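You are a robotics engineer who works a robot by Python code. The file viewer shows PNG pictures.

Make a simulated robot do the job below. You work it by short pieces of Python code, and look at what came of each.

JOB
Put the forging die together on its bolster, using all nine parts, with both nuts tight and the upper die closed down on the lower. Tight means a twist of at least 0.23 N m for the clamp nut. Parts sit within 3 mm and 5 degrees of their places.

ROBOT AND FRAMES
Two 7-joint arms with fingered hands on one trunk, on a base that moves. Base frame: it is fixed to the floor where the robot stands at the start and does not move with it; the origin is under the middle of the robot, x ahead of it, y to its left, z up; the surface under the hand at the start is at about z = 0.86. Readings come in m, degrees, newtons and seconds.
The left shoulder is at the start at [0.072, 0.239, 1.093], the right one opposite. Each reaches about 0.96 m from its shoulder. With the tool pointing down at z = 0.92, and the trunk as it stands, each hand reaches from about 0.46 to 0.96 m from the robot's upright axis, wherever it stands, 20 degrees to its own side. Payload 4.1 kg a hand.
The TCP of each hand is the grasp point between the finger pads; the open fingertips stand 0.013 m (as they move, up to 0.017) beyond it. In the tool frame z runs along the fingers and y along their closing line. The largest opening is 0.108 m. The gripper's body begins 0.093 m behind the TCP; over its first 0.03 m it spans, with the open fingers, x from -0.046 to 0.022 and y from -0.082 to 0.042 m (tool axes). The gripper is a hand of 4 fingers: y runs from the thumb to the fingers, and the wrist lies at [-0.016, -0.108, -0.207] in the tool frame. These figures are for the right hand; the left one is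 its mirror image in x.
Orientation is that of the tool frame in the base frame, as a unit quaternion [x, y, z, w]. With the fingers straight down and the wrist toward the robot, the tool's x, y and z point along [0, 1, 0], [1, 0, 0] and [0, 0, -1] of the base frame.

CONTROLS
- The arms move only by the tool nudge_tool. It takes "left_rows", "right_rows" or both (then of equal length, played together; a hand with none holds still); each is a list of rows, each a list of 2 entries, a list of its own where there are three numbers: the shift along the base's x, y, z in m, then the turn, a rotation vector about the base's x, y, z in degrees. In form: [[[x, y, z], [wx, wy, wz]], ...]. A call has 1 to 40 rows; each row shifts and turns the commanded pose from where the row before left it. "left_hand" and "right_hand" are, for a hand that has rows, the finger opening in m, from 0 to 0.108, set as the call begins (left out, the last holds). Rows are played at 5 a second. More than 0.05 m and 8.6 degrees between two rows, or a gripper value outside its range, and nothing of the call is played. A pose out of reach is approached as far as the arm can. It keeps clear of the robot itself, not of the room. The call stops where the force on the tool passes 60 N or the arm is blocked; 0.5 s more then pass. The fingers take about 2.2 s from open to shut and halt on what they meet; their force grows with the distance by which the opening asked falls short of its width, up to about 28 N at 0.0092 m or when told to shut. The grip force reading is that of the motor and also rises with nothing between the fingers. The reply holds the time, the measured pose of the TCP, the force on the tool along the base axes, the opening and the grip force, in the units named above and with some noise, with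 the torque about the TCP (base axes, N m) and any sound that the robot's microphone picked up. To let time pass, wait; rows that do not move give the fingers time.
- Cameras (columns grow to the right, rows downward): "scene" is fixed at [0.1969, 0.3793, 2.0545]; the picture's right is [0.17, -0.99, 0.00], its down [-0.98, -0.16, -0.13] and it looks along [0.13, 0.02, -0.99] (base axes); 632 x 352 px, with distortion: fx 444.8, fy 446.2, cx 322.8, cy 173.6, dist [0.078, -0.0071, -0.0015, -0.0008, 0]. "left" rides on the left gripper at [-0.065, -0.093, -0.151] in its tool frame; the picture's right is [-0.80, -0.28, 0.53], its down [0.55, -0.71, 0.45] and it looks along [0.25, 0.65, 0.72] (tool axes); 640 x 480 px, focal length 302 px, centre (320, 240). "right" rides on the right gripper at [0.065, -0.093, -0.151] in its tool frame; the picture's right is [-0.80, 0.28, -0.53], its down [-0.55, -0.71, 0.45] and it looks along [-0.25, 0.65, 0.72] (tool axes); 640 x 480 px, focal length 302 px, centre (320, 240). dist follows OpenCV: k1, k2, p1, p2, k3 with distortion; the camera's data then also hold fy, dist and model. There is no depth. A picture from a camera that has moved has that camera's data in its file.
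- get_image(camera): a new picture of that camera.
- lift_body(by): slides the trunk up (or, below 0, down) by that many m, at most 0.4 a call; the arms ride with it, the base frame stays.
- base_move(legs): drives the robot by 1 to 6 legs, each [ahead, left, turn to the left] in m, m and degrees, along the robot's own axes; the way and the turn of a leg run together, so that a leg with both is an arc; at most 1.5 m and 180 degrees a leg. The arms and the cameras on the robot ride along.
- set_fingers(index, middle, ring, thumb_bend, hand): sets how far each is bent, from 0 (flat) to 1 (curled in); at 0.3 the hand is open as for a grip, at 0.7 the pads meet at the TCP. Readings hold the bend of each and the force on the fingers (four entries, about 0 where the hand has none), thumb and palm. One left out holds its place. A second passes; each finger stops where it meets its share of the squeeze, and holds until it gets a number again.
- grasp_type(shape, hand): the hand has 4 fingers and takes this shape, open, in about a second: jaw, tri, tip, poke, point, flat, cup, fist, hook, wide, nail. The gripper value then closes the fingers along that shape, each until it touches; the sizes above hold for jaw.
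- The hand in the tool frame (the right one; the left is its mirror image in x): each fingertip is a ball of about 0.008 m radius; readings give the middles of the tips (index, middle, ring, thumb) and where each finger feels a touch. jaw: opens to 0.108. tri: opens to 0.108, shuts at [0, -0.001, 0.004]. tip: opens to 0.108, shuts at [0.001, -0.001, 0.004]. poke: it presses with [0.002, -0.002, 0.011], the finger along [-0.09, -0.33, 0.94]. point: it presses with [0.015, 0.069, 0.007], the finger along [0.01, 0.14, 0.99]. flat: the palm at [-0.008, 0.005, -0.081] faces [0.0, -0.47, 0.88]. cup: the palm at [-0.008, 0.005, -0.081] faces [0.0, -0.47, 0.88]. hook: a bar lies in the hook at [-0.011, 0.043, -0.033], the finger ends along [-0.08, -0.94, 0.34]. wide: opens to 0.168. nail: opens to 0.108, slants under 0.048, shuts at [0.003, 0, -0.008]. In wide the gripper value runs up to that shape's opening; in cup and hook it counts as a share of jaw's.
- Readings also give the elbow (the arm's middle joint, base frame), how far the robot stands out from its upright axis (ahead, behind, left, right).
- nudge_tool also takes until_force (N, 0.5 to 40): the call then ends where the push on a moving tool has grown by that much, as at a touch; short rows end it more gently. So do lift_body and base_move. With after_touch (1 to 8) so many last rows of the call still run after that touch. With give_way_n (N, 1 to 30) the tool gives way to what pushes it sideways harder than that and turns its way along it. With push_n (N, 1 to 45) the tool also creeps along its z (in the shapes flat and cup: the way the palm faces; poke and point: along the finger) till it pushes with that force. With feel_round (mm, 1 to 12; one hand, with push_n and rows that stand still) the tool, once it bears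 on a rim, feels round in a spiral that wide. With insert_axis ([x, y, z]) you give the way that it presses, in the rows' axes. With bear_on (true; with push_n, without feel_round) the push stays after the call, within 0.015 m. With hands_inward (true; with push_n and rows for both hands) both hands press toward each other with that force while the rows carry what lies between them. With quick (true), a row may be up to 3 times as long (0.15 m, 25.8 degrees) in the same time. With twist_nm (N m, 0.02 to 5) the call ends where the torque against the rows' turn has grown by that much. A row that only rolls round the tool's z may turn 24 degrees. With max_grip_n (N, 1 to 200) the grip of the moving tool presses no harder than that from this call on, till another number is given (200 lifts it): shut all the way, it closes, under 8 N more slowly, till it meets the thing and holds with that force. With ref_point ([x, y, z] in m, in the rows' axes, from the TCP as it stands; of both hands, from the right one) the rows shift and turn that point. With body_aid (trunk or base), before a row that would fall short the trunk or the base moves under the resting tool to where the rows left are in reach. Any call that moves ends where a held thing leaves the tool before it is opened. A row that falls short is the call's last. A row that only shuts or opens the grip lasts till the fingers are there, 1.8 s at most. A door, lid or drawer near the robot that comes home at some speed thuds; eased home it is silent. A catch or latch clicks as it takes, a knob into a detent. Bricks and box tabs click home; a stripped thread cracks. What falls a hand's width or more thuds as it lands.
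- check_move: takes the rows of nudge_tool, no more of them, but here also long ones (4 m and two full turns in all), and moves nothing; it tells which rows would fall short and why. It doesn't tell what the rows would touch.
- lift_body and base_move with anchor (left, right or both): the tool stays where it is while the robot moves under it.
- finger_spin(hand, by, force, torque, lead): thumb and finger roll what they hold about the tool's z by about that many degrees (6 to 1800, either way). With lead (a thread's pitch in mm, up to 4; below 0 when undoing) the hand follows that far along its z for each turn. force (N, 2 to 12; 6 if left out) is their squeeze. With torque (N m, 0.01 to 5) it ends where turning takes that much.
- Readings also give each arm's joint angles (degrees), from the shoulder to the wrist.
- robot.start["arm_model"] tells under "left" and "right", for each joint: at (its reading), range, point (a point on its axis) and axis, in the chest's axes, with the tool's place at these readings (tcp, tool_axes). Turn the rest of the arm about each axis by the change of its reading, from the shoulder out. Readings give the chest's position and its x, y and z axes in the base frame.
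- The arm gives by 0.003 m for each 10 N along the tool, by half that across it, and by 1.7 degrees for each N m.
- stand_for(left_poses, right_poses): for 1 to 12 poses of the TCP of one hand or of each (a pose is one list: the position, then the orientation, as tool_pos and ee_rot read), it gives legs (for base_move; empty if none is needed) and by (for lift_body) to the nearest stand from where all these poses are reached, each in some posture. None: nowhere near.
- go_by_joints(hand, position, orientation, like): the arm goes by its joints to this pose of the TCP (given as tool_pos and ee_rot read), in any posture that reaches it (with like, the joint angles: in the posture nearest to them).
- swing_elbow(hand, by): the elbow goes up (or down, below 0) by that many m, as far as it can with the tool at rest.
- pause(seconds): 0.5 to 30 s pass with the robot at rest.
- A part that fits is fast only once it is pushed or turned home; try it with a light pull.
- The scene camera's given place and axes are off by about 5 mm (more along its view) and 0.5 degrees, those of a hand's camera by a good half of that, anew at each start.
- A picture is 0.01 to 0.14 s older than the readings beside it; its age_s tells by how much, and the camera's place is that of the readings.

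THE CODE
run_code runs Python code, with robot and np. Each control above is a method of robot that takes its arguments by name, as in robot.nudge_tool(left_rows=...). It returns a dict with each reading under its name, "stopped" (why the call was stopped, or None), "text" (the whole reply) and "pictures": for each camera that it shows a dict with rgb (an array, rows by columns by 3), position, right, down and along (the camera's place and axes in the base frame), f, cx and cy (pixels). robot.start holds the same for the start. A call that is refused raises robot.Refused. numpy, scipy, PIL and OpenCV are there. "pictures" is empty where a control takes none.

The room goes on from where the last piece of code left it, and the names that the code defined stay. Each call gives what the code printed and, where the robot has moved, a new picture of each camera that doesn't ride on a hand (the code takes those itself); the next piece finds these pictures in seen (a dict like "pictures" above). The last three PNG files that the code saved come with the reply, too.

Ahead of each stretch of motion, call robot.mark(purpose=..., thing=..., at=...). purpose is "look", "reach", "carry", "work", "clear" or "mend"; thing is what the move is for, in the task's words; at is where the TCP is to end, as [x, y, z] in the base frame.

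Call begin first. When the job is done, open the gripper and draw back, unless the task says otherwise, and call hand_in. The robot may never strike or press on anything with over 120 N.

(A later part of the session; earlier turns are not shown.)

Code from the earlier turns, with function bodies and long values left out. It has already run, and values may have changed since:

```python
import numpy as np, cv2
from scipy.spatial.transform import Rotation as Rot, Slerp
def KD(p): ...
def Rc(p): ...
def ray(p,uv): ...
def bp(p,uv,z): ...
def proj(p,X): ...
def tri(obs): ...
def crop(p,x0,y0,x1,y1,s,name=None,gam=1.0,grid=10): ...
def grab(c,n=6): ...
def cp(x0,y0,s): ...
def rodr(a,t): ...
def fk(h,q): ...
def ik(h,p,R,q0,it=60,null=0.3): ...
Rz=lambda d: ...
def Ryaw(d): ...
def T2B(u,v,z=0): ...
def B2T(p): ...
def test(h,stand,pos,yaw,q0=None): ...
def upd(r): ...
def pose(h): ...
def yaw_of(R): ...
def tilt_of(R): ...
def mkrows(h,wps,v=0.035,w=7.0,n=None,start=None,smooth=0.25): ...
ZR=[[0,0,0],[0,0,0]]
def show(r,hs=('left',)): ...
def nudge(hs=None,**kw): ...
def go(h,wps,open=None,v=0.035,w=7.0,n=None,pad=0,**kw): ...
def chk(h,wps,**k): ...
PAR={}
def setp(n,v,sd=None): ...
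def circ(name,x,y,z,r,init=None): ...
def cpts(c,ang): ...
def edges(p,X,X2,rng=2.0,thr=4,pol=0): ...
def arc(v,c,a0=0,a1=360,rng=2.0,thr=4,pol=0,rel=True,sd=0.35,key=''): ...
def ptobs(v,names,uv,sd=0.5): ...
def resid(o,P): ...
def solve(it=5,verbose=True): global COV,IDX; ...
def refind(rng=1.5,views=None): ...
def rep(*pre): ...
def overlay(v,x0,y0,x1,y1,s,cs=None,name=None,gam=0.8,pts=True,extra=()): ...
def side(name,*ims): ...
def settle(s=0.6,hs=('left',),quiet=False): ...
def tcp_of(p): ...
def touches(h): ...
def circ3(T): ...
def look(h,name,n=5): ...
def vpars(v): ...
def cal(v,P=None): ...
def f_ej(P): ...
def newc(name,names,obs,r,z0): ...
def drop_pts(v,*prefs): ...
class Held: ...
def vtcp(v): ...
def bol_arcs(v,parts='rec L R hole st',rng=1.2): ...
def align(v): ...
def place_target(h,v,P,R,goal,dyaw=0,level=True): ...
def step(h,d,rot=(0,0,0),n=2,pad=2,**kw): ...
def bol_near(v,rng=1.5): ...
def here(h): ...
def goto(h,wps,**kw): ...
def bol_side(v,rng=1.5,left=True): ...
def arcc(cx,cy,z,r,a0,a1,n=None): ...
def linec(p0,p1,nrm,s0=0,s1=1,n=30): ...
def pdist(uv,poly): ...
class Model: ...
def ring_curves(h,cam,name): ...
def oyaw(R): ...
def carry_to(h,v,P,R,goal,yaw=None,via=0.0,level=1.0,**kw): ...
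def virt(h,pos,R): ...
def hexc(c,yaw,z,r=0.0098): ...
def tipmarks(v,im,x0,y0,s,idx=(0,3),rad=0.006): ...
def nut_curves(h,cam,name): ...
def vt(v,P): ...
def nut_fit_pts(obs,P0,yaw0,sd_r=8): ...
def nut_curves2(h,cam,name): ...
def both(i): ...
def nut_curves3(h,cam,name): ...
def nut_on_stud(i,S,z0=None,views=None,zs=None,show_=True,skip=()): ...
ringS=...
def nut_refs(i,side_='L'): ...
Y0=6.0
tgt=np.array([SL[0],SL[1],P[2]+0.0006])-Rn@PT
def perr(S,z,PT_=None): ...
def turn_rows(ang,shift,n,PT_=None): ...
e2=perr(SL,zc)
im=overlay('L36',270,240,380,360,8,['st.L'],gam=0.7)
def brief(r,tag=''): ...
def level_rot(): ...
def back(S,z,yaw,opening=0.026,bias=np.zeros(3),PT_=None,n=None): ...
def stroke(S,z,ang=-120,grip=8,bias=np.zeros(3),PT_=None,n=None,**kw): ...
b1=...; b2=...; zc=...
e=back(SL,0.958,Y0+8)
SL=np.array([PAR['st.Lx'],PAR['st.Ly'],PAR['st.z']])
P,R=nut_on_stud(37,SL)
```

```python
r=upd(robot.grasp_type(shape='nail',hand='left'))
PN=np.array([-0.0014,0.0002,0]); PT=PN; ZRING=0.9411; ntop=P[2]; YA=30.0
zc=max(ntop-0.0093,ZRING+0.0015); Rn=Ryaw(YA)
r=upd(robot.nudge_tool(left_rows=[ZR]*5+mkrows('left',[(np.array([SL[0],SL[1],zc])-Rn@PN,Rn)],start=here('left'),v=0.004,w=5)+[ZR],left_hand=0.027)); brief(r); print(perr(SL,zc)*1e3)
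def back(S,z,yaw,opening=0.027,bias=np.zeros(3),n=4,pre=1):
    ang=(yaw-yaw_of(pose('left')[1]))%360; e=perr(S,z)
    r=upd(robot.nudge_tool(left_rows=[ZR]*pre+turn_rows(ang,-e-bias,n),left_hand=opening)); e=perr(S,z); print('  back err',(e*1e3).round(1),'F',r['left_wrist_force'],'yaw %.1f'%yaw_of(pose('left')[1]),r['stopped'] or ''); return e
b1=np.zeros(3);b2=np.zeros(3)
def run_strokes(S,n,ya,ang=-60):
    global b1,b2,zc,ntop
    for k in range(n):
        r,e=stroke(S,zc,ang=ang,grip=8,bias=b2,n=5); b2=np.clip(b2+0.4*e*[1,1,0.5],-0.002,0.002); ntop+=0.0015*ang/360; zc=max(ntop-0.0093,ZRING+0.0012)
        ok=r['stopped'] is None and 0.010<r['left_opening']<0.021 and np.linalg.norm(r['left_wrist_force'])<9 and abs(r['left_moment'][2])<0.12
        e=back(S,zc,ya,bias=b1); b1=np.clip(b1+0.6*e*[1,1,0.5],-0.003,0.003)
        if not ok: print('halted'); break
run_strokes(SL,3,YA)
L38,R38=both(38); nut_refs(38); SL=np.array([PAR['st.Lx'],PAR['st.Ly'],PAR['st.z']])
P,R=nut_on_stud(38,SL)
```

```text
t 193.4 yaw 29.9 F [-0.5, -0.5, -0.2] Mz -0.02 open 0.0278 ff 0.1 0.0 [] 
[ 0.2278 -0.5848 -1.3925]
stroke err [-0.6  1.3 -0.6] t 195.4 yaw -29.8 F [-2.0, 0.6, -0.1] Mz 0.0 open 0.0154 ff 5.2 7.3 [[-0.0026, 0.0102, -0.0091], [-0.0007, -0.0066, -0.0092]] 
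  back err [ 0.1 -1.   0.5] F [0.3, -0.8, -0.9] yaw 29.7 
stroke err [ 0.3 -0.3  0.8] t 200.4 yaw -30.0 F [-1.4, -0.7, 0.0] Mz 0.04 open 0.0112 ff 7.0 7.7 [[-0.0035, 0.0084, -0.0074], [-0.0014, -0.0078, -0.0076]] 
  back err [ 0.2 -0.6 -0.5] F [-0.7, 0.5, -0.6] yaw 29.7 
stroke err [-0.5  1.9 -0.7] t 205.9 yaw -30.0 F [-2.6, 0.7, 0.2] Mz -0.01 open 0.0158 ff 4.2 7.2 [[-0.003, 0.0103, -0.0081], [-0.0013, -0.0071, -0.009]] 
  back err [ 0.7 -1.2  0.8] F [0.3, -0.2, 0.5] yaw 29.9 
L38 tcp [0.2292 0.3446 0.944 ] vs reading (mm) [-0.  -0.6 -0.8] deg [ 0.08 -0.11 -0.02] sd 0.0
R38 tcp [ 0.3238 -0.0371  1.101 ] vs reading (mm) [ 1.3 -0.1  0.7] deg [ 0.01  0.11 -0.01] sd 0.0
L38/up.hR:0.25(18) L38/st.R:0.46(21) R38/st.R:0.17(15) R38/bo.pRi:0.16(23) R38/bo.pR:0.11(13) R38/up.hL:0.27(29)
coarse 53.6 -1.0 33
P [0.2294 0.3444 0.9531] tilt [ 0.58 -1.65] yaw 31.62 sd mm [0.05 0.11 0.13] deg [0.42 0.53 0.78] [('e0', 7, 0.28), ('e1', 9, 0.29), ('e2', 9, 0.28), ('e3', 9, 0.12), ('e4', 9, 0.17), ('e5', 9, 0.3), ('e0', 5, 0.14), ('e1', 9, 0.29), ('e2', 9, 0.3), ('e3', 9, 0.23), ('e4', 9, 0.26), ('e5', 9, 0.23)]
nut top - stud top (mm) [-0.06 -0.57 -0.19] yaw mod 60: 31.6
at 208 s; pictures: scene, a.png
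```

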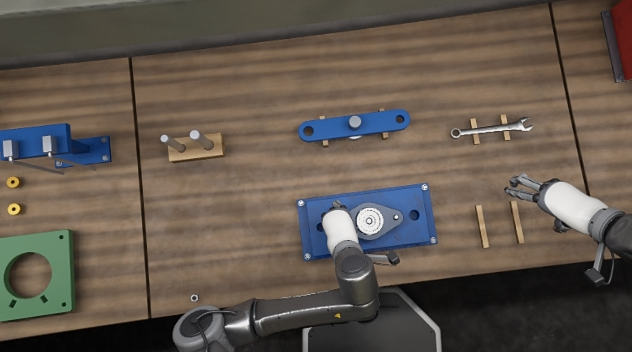

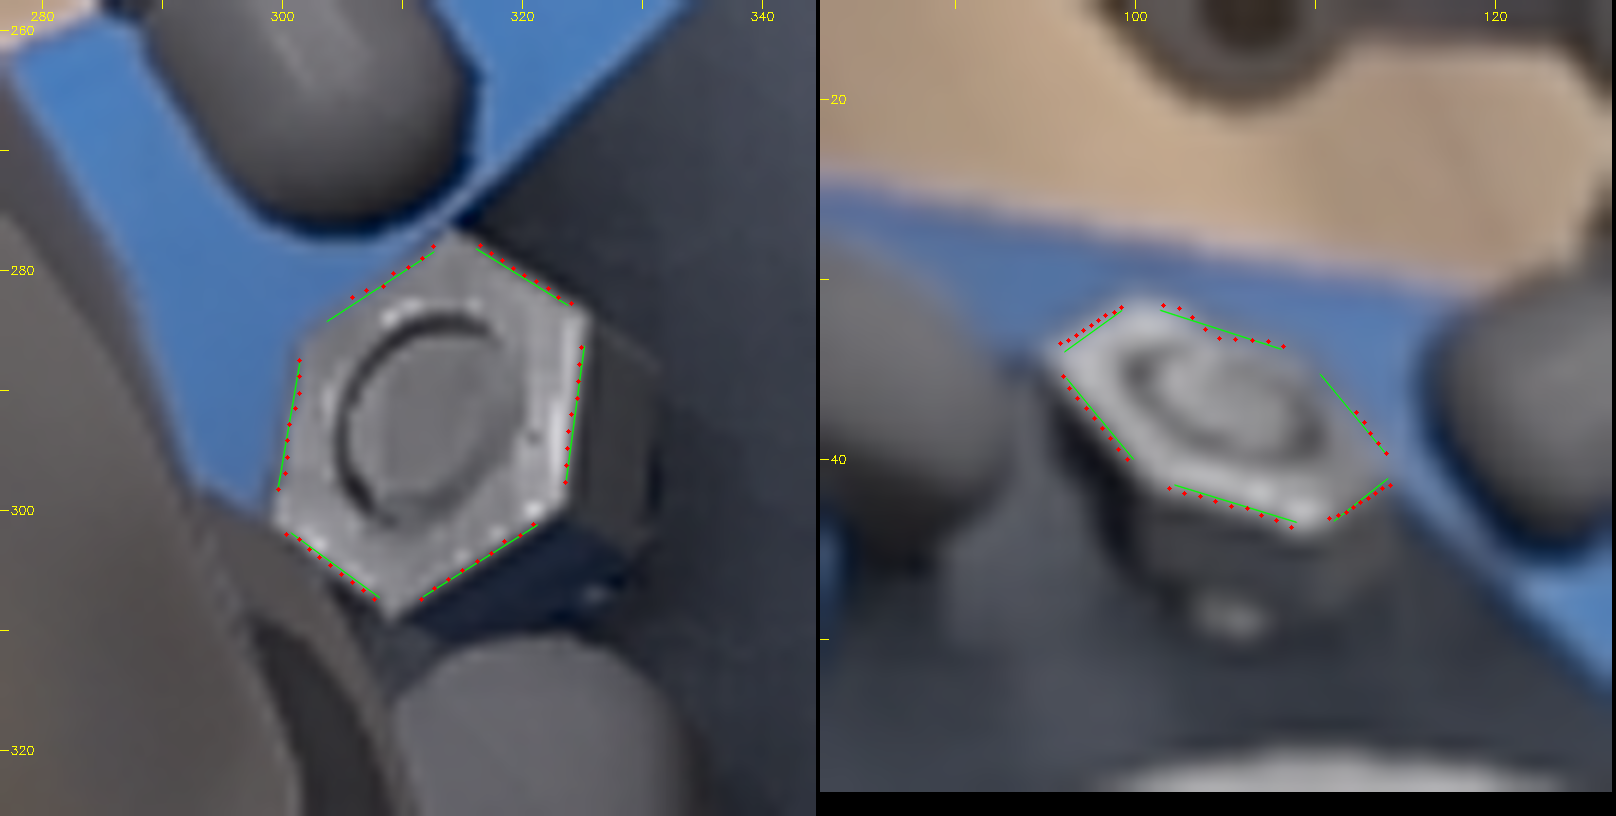

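```python
import inspect
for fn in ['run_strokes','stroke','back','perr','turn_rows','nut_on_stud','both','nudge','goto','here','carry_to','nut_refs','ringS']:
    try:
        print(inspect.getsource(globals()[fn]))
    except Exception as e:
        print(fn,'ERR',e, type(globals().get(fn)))
print(b1,b2,zc,ntop,ZRING,YA)
```

```text
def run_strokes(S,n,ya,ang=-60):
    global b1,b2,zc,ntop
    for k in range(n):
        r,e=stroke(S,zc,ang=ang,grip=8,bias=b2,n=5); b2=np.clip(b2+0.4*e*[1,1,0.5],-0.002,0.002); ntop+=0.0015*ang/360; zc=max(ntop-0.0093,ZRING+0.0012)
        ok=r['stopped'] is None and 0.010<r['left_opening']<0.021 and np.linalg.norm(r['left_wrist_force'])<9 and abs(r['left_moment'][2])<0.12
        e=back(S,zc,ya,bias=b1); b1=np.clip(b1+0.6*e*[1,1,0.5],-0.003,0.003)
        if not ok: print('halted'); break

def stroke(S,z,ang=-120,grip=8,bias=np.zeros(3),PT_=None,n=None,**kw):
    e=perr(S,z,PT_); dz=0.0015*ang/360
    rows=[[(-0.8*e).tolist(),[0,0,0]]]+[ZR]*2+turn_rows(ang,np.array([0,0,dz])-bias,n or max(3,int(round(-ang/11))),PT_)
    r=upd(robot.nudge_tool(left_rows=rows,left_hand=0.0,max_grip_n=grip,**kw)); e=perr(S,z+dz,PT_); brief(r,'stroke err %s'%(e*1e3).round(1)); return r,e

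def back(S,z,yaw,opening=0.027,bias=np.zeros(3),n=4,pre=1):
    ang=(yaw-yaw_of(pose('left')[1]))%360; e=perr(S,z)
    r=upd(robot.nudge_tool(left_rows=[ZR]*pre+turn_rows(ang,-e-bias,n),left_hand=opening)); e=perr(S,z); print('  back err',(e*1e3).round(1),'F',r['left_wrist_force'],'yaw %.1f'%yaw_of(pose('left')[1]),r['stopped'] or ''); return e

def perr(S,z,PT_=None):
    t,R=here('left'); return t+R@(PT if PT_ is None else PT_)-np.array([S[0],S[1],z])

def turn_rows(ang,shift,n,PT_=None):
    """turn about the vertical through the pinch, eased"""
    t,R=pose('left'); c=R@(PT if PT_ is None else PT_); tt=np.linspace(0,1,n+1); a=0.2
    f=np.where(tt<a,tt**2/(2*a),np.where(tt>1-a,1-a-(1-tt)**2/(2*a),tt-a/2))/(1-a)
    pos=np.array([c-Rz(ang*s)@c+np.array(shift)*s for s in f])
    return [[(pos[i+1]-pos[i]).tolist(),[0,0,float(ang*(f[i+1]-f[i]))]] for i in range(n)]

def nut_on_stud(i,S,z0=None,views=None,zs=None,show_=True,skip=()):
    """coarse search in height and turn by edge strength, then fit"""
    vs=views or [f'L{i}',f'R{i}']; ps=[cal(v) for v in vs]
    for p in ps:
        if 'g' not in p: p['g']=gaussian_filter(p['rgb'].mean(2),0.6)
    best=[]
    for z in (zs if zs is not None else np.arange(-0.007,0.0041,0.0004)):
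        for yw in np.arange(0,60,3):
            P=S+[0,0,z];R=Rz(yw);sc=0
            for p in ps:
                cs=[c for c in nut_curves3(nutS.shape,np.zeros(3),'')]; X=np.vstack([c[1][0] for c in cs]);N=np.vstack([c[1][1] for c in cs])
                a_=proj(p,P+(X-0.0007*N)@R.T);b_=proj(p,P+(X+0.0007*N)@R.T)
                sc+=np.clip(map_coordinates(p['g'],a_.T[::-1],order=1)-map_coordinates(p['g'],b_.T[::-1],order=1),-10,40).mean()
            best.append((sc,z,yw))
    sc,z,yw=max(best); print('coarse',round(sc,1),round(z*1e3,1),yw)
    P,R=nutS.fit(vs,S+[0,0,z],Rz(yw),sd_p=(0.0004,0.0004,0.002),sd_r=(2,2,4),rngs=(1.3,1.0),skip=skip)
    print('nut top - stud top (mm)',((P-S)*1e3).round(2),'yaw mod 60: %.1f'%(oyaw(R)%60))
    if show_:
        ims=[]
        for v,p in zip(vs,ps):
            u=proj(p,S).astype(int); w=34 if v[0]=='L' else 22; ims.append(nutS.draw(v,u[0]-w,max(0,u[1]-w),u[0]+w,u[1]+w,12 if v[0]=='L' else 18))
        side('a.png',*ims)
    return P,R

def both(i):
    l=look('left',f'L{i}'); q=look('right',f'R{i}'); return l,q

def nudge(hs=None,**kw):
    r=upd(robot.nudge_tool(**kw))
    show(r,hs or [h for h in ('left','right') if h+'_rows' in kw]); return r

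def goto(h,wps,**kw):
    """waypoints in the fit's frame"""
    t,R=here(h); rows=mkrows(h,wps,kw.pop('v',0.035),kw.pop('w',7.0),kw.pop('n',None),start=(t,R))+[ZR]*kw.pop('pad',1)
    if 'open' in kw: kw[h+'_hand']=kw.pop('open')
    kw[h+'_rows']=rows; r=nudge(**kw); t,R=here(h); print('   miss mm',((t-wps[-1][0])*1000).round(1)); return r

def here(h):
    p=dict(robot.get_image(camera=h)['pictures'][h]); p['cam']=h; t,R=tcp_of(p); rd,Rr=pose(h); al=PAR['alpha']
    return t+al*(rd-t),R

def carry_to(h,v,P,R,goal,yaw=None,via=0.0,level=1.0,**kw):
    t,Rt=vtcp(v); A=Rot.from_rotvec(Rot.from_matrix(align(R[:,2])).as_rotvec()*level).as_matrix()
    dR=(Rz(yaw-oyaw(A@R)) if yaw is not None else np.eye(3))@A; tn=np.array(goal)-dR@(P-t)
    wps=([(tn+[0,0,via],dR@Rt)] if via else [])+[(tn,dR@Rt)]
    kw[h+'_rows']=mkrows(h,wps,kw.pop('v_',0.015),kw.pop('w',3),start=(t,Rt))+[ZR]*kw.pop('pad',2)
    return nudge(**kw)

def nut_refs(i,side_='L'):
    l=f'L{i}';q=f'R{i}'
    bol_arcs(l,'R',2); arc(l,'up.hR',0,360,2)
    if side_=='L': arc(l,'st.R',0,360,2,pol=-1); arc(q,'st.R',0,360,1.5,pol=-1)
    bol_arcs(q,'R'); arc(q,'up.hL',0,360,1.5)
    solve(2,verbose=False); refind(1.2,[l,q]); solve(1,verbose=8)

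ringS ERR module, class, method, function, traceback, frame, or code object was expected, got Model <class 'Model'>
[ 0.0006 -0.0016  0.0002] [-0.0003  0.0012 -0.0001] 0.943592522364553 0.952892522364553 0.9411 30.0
at 208 s; pictures: none, as the robot has not moved
```

```python
robot.mark(purpose="work",thing="first nut",at=[float(SL[0]),float(SL[1]),0.9425])
run_strokes(SL,8,YA)
both(39); nut_refs(39)
S=np.array([PAR['st.Lx'],PAR['st.Ly'],PAR['st.Lz']]) if 'st.Lx' in PAR else SL
print([k for k in PAR if k.startswith('st.')], SL, ntop, zc)
P,R=nut_on_stud(39,SL)
```

```text
stroke err [0.2 0.3 0.1] t 210.4 yaw -30.0 F [0.2, 0.6, 0.3] Mz 0.01 open 0.0118 ff 6.7 6.5 [[-0.0026, 0.009, -0.0074], [-0.0014, -0.0094, -0.0094]] 
  back err [ 0.3  1.3 -1.1] F [0.3, 1.0, -0.4] yaw 29.8 
stroke err [-1.5 -0.4 -0.6] t 214.8 yaw -30.0 F [-2.7, 2.6, -0.3] Mz 0.04 open 0.0147 ff 4.6 7.9 [[-0.0024, 0.0115, -0.0083], [-0.0001, -0.0068, -0.0085]] 
  back err [-0.4 -0.7  0.4] F [-0.3, 0.5, 0.0] yaw 29.7 
stroke err [ 1.7  0.2 -1. ] t 219.7 yaw -29.9 F [-3.3, -0.7, -0.5] Mz 0.02 open 0.0133 ff 5.2 8.7 [[-0.0027, 0.0084, -0.0086], [-0.0002, -0.0093, -0.0091]] 
  back err [-1.6 -0.2  3.2] F [-0.8, 0.2, 0.1] yaw 29.7 
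stroke err [-0.1 -1.  -0.6] t 224.2 yaw -30.3 F [-0.1, 1.9, 2.0] Mz 0.03 open 0.0124 ff 8.4 7.4 [[-0.004, 0.01, -0.0061], [-0.0005, -0.009, -0.009]] 
  back err [-0.8  0.2 -1.2] F [0.4, 1.1, 2.6] yaw 30.2 
stroke err [1.1 1.7 0.5] t 228.6 yaw -29.8 F [-3.8, 0.4, 0.2] Mz 0.01 open 0.0161 ff 2.8 7.2 [[-0.0046, 0.0084, -0.0094], [-0.0005, -0.009, -0.0091]] 
  back err [ 1.9 -0.3 -0.3] F [-0.3, -0.5, 0.6] yaw 29.7 
stroke err [-0.6 -0.7 -0.9] t 233.6 yaw 14.6 F [-2.5, 1.5, -0.3] Mz -0.01 open 0.0172 ff 2.3 5.5 [[-0.0024, 0.0097, -0.0082], [-0.0027, -0.0077, -0.0095]] stopped in row 6 (left hand): the held thing left the tool; the commanded pose is now the measured one
  back err [ 1.3  1.3 -0.6] F [-0.1, -0.3, -0.4] yaw 30.3 
halted
L39 tcp [0.23   0.3472 0.9418] vs reading (mm) [ 0.2 -0.5  0.2] deg [ 0.13  0.04 -0.02] sd 0.0
R39 tcp [ 0.3238 -0.0374  1.1008] vs reading (mm) [ 0.6 -0.6  1.9] deg [ 0.12  0.09 -0.02] sd 0.0
L39/up.hR:0.06(5) L39/st.R:0.20(39) R39/st.R:0.17(15) R39/bo.pRi:0.17(23) R39/bo.pR:0.15(13) R39/up.hL:0.26(29)
Traceback (most recent call last):
  File "code79", line 5, in <module>
    S=np.array([PAR['st.Lx'],PAR['st.Ly'],PAR['st.Lz']]) if 'st.Lx' in PAR else SL
                                          ~~~^^^^^^^^^
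KeyError: 'st.Lz'
at 236 s; pictures: scene
```

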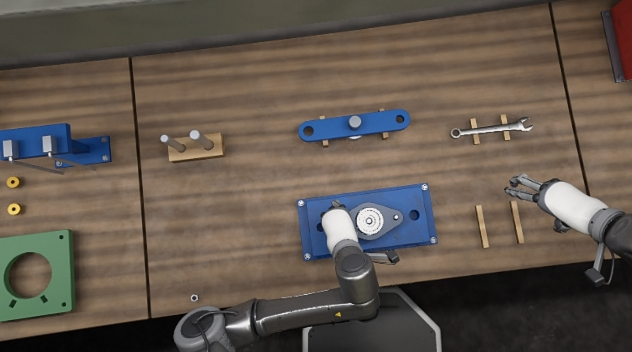

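```python
print([k for k in PAR if k.startswith('st.')], SL, ntop, zc, b1,b2)
P,R=nut_on_stud(39,SL)
from PIL import Image
Image.fromarray(cal('L39')['rgb']).save('b.png')
```

```text
['st.Lx', 'st.Ly', 'st.z', 'st.r', 'st.Rx', 'st.Ry'] [0.2294 0.345  0.9533] 0.9513925223645532 0.9423 [ 0.0011 -0.0006  0.0003] [ 0.      0.0013 -0.0006]
coarse 57.9 -2.2 3
P [0.2295 0.3449 0.9515] tilt [ 2.06 -2.07] yaw 4.75 sd mm [0.05 0.12 0.14] deg [0.4  0.57 0.73] [('e0', 4, 0.74), ('e1', 8, 0.16), ('e2', 9, 0.13), ('e3', 9, 0.13), ('e4', 9, 0.19), ('e5', 9, 0.1), ('e0', 9, 0.25), ('e1', 6, 0.17), ('e2', 9, 0.1), ('e3', 9, 0.24), ('e4', 9, 0.44), ('e5', 9, 0.06)]
nut top - stud top (mm) [ 0.11 -0.13 -1.78] yaw mod 60: 4.8
Traceback (most recent call last):
  File "code80", line 5, in <module>
    Image.fromarray(cal('L39')['rgb']).save('b.png')
    ~~~~~~~~~~~~~~~^^^^^^^^^^^^^^^^^^^
TypeError: Cannot handle this data type: (1, 1, 3), <f8
at 236 s; pictures: a.png
```

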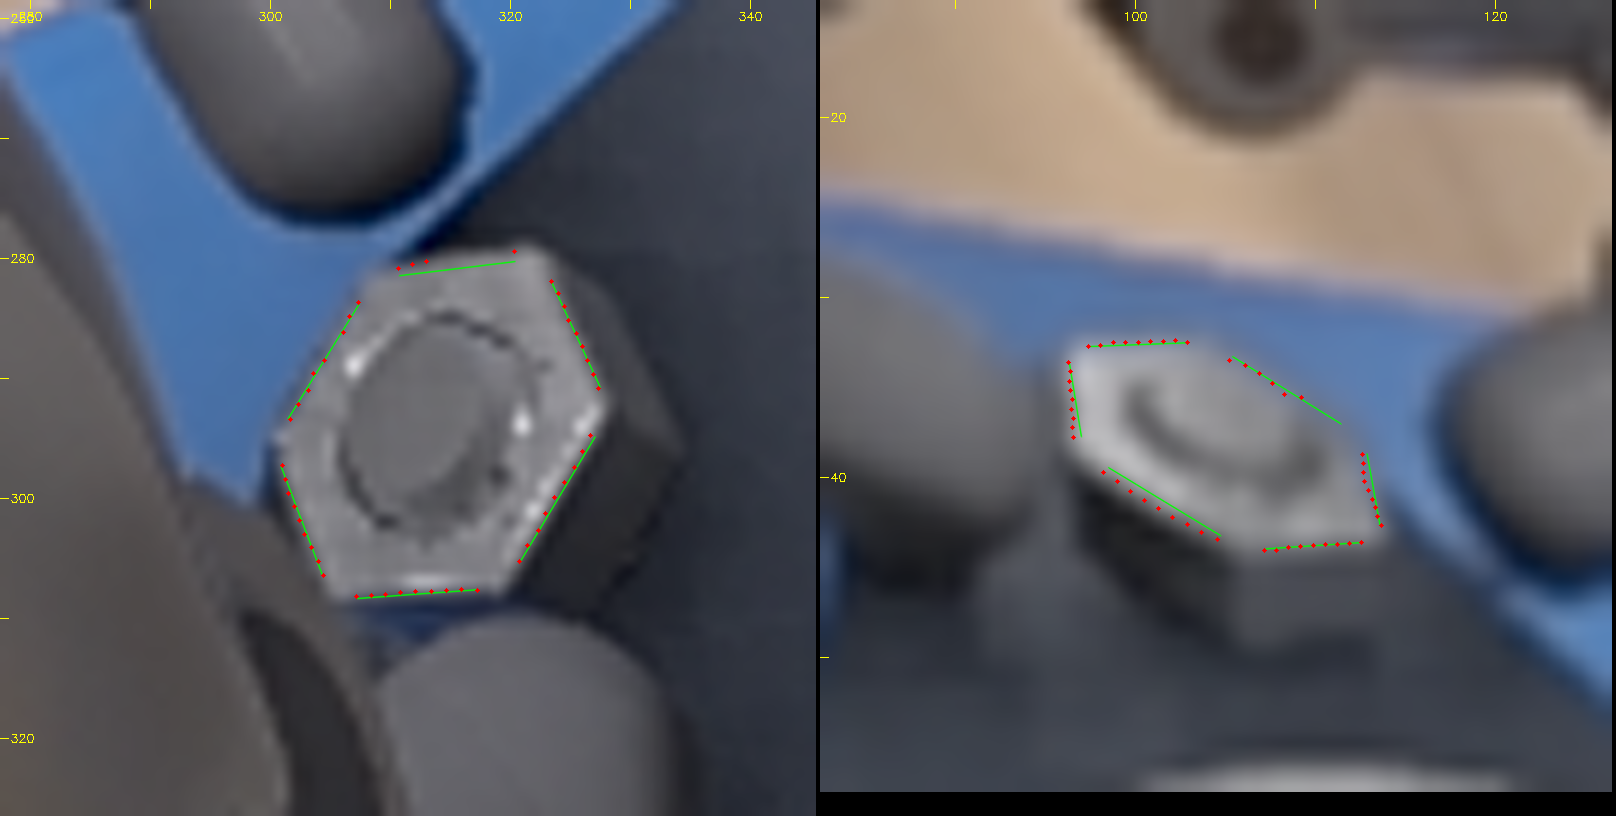

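```python
ntop=float(P[2]); zc=ZRING+0.0010
e=perr(SL,zc); r=upd(robot.nudge_tool(left_rows=turn_rows(-25,-e,3)))
print((perr(SL,zc)*1e3).round(1), yaw_of(pose('left')[1]))
r,e=stroke(SL,zc,ang=-35,grip=8,bias=b2*0.5,n=3); ntop-=0.0015*35/360
e=back(SL,zc,YA,bias=b1)
run_strokes(SL,4,YA)
both(40); nut_refs(40)
P,R=nut_on_stud(40,SL)
```

```text
[ 1.1  2.8 -0.9] 5.429275280167578
stroke err [ 5.5 10.5  0.9] t 238.7 yaw -28.4 F [15.6, 21.1, -0.7] Mz 0.65 open 0.0222 ff 25.8 3.1 [[-0.0041, 0.0261, 0.003], [-0.006, -0.0044, -0.007]] 
Traceback (most recent call last):
  File "code81", line 6, in <module>
    e=back(SL,zc,YA,bias=b1)
  File "code77", line 8, in back
    r=upd(robot.nudge_tool(left_rows=[ZR]*pre+turn_rows(ang,-e-bias,n),left_hand=opening)); e=perr(S,z); print('  back err',(e*1e3).round(1),'F',r['left_wrist_force'],'yaw %.1f'%yaw_of(pose('left')[1]),r['stopped'] or ''); return e
          ~~~~~~~~~~~~~~~~^^^^^^^^^^^^^^^^^^^^^^^^^^^^^^^^^^^^^^^^^^^^^^^^^^^^^^^^^^^^^^^
Refused: row 2 steps farther than a row can; nothing moved
at 239 s; pictures: scene
```

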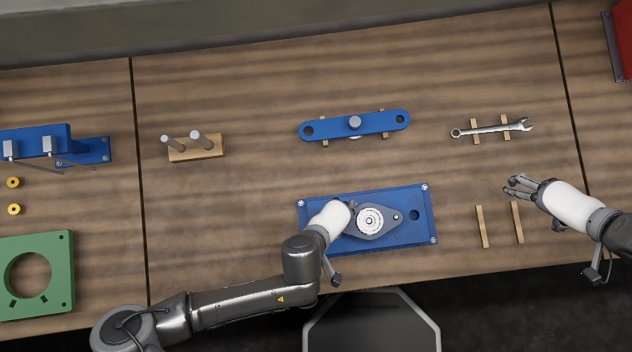

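```python
l,q=both(40)
print(r['text'])
Image.fromarray(cal('L40')['rgb'].astype(np.uint8)).resize((1280,960),Image.LANCZOS).save('a.png')
Image.fromarray(cal('R40')['rgb'].astype(np.uint8)[0:200,0:260]).resize((1300,1000),Image.LANCZOS).save('b.png')
```

```text
L40 tcp [0.2352 0.3573 0.9425] vs reading (mm) [-0.8  0.6  0. ] deg [-0.02 -0.19 -0.03] sd 0.0
R40 tcp [ 0.3249 -0.0331  1.101 ] vs reading (mm) [0.3 1.1 2.1] deg [ 0.04 -0.04  0.11] sd 4e-05
t: 238.7
left_tool_pos: [0.236, 0.3567, 0.9425]
left_ee_rot: [0.859, 0.512, 0.006, 0.0]
left_wrist_force: [15.6, 21.1, -0.7]
left_moment: [0.05, -0.04, 0.65]
left_opening: 0.0222
left_grasp_force: 8.1
left_shape: nail
left_bend: [0.61, 0.98, 1.0, 0.31]
left_finger forces: [25.8, 0.1, 0.0, 0.0, 3.1, 0.0]
left_fingertips: [[0.0009, 0.0269, -0.006], [0.0088, -0.004, -0.0592], [0.0263, -0.0072, -0.0662], [-0.0027, -0.0107, -0.0098]]
left_touch: [[-0.0041, 0.0261, 0.003], -, -, [-0.006, -0.0044, -0.007]]
left_joint angles: [36.1, 56.4, -75.0, 126.2, 17.5, -53.0, 53.5]
left_elbow: [-0.0549, 0.6928, 1.2065]
right_tool_pos: [0.3246, -0.0342, 1.0989]
right_ee_rot: [0.331, 0.944, -0.006, 0.006]
right_wrist_force: [-0.2, -0.3, -0.1]
right_moment: [-0.01, 0.0, -0.01]
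right_opening: 0.1055
right_grasp_force: 0.1
right_shape: tri
right_bend: [0.31, 0.3, 0.95, 0.31]
right_finger forces: [0.1, 0.1, 0.0, 0.0, 0.0, 0.0]
right_fingertips: [[0.0099, 0.0591, 0.0042], [-0.0087, 0.0624, 0.0038], [-0.027, -0.0071, -0.0597], [-0.0069, -0.0613, 0.0016]]
right_joint angles: [96.7, 82.7, -119.7, 115.4, -92.7, 18.0, -170.9]
right_elbow: [0.1313, -0.3639, 1.5068]
left joints allow a turn about the tool's z of: [50.0, -70.0]
trunk travel left (down, up): [-0.884, 0.056]
robot x, y, heading: [-0.2305, 0.1365, 9.8]
stands out: [0.596, 0.289, 0.591, 0.634]
chest position: [-0.2254, 0.1374, 1.3773]
chest axes: [[0.9854, 0.1703, -0.0066], [-0.1703, 0.9854, -0.0023], [0.0061, 0.0034, 1.0]]
at 243 s; pictures: a.png, b.png
```

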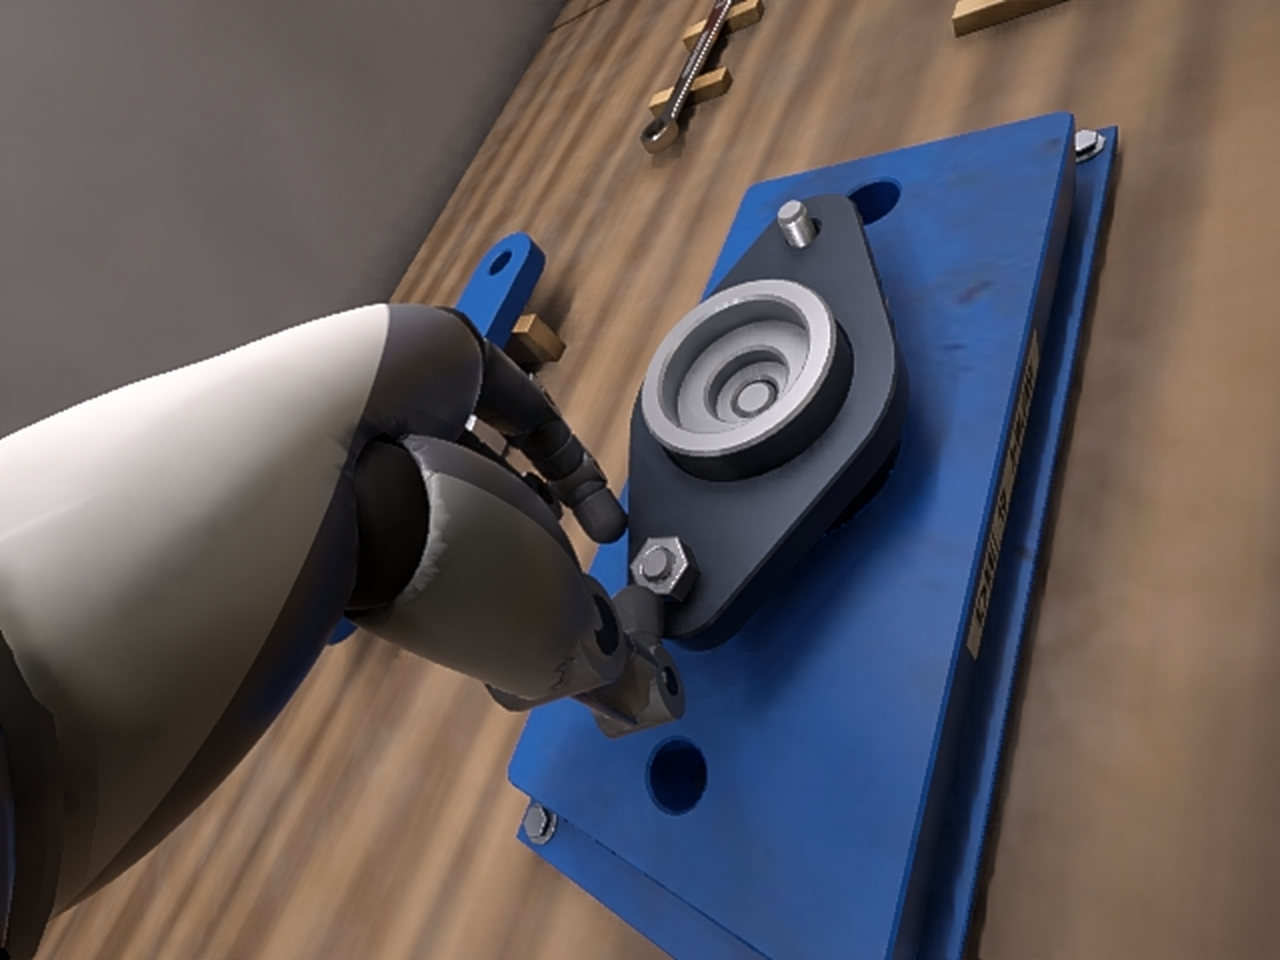

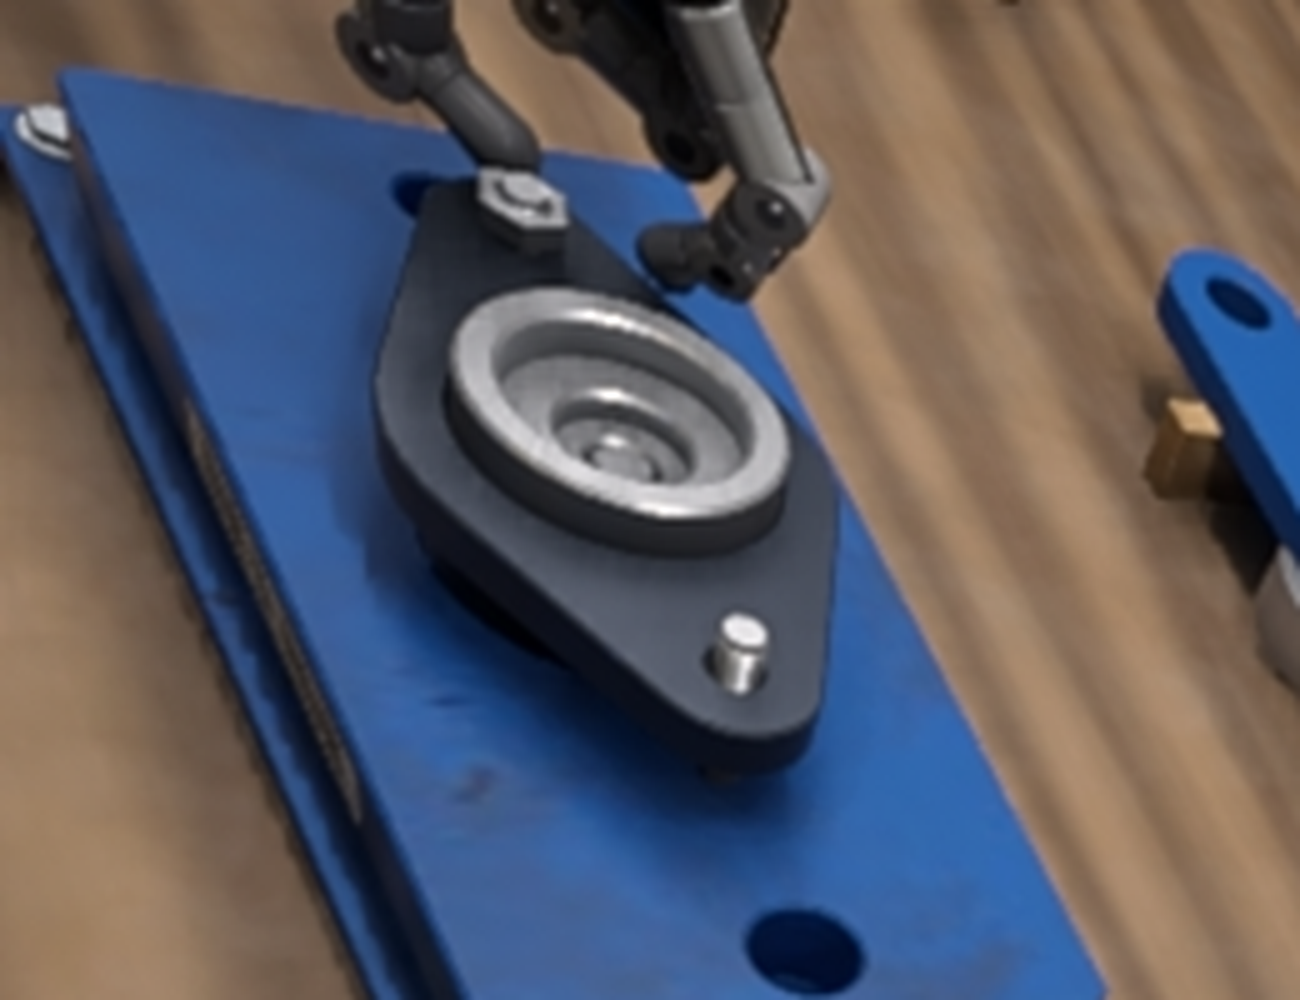

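```python
bol_arcs('L40','R',2); bol_arcs('L40','L',2); arc('L40','up.hR',0,360,2); arc('L40','st.R',0,360,2,pol=-1); arc('R40','st.R',0,360,1.5,pol=-1); bol_arcs('R40','R'); arc('R40','up.hL',0,360,1.5)
solve(2,verbose=False); refind(1.2,['L40','R40']); solve(1,verbose=8)
P,R=nut_on_stud(40,SL)
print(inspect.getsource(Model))
print(ringS.shape, getattr(ringS,'P',None))
```

```text
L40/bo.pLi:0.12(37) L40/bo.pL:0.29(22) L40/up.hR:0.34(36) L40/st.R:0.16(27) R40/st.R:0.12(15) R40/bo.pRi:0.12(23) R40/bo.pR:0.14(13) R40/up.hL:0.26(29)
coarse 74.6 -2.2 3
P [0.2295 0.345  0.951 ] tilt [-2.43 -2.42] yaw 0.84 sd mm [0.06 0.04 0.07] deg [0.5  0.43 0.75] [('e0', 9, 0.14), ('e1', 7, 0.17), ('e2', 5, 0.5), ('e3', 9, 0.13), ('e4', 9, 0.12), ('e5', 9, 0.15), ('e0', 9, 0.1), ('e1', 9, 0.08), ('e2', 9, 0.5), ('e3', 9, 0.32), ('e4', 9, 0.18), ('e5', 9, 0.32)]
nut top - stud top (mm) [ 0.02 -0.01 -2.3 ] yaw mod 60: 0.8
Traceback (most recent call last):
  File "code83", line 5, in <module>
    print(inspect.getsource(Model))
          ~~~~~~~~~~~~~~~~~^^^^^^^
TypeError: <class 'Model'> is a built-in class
at 243 s; pictures: a.png
```

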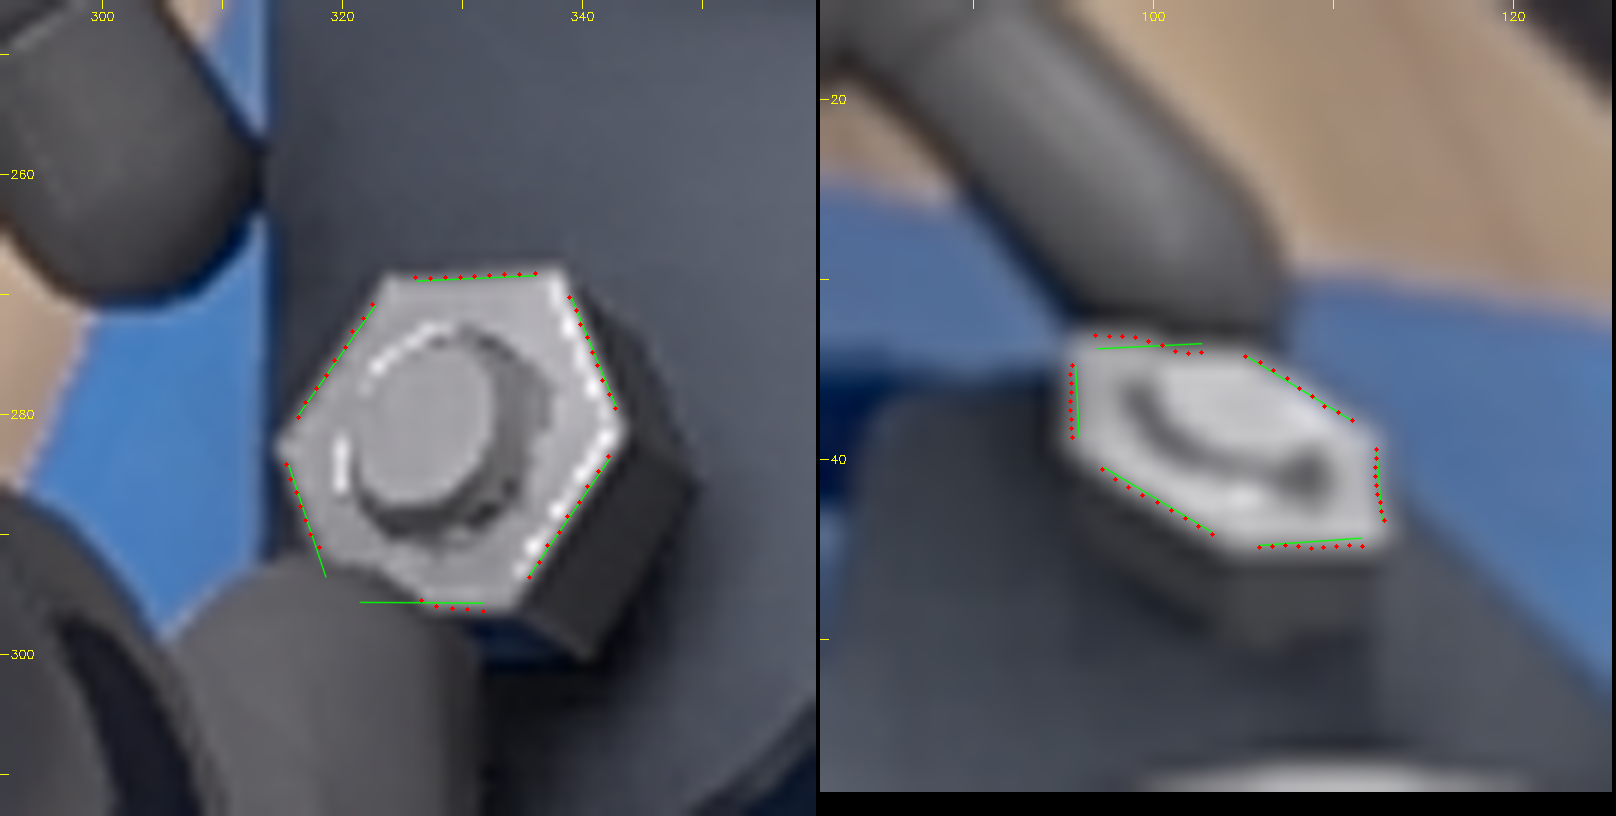

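```python
robot.mark(purpose="mend",thing="first nut",at=[float(SL[0]),float(SL[1]),0.946])
rows=turn_rows(30,np.zeros(3),4)
for k,dz in enumerate([0,0.0005,0.0015,0.002]): rows[k][0][2]+=dz
r=nudge(left_rows=rows+[ZR],left_hand=0.027)
print(r['left_fingertips'],r['left_touch'],r['left_wrist_force'])
print((perr(SL,0.945)*1e3).round(1), yaw_of(pose('left')[1]))
both(41)
Image.fromarray(cal('R41')['rgb'].astype(np.uint8)[0:200,0:260]).resize((1040,800),Image.LANCZOS).save('b.png')
Image.fromarray(cal('L41')['rgb'].astype(np.uint8)[150:390,200:460]).resize((1040,960),Image.LANCZOS).save('a.png')
```

```text
t 246.0 stopped: None
left pos [0.2284, 0.343, 0.949] yaw 0.16 tilt [0.08 0.08] F [-0.2, 0.4, 0.6] M [0.02, 0.05, 0.0] open 0.0273 grip 0.0
   ff [0.0, 0.0, 0.0, 0.0, 0.0, 0.0] tips [[-0.0013, 0.0206, -0.0081], [0.0097, -0.004, -0.051], [0.0268, -0.0068, -0.0597], [-0.0001, -0.0218, -0.0081]] 
   q [29.7, 46.4, -70.1, 128.2, 6.1, -79.2, 75.8] elbow [-0.0589, 0.6524, 1.144]
  | left joints allow a turn about the tool's z of: [80.0, -40.0]
Traceback (most recent call last):
  File "code84", line 6, in <module>
    print(r['left_fingertips'],r['left_touch'],r['left_wrist_force'])
                               ~^^^^^^^^^^^^^^
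KeyError: 'left_touch'
at 246 s; pictures: scene
```

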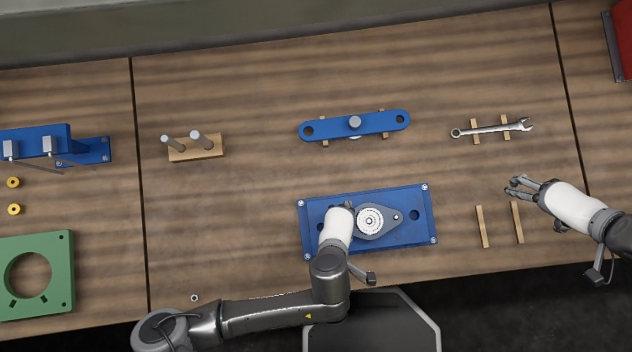

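```python
print((perr(SL,0.945)*1e3).round(1), yaw_of(pose('left')[1]))
both(41); nut_refs(41)
P,R=nut_on_stud(41,SL)
Image.fromarray(cal('R41')['rgb'].astype(np.uint8)[0:200,0:260]).resize((1040,800),Image.LANCZOS).save('b.png')
Image.fromarray(cal('L41')['rgb'].astype(np.uint8)[100:390,200:520]).resize((1280,1160),Image.LANCZOS).save('c.png')
print(ringS.shape)
```

```text
[-1.4 -2.9  3.1] 0.16202399221869848
L41 tcp [0.2274 0.3441 0.9473] vs reading (mm) [-1.   1.1 -1.7] deg [ 0.01 -0.09 -0.03] sd 0.0
R41 tcp [ 0.3252 -0.0365  1.0997] vs reading (mm) [1.1 0.4 0. ] deg [ 0.12 -0.08  0.12] sd 0.0
L41/bo.pRi:0.10(37) L41/bo.pR:0.12(21) L41/up.hR:0.32(38) L41/st.R:0.09(31) R41/st.R:0.15(15) R41/bo.pRi:0.17(23) R41/bo.pR:0.18(13) R41/up.hL:0.22(29)
coarse 68.3 -2.2 33
P [0.2296 0.3453 0.951 ] tilt [-1.01 -3.22] yaw 31.23 sd mm [0.05 0.07 0.09] deg [0.48 0.48 0.77] [('e0', 9, 0.23), ('e1', 9, 0.26), ('e2', 9, 0.42), ('e3', 9, 0.26), ('e4', 9, 0.11), ('e5', 8, 0.8), ('e0', 9, 0.11), ('e1', 9, 0.09), ('e2', 9, 0.16), ('e3', 9, 0.2), ('e4', 9, 0.36), ('e5', 9, 0.07)]
nut top - stud top (mm) [ 0.15  0.28 -2.35] yaw mod 60: 31.2
{'c': np.float64(0.00035603449525374467), 'T': np.float64(0.016081354117483224), 'S': 0.0661, 'ro': np.float64(0.04643136789169601), 're': np.float64(0.018606076808643422), 'rh': np.float64(0.006503852045501551), 'rb': np.float64(0.03457718271455973)}
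at 246 s; pictures: a.png, b.png, c.png
```

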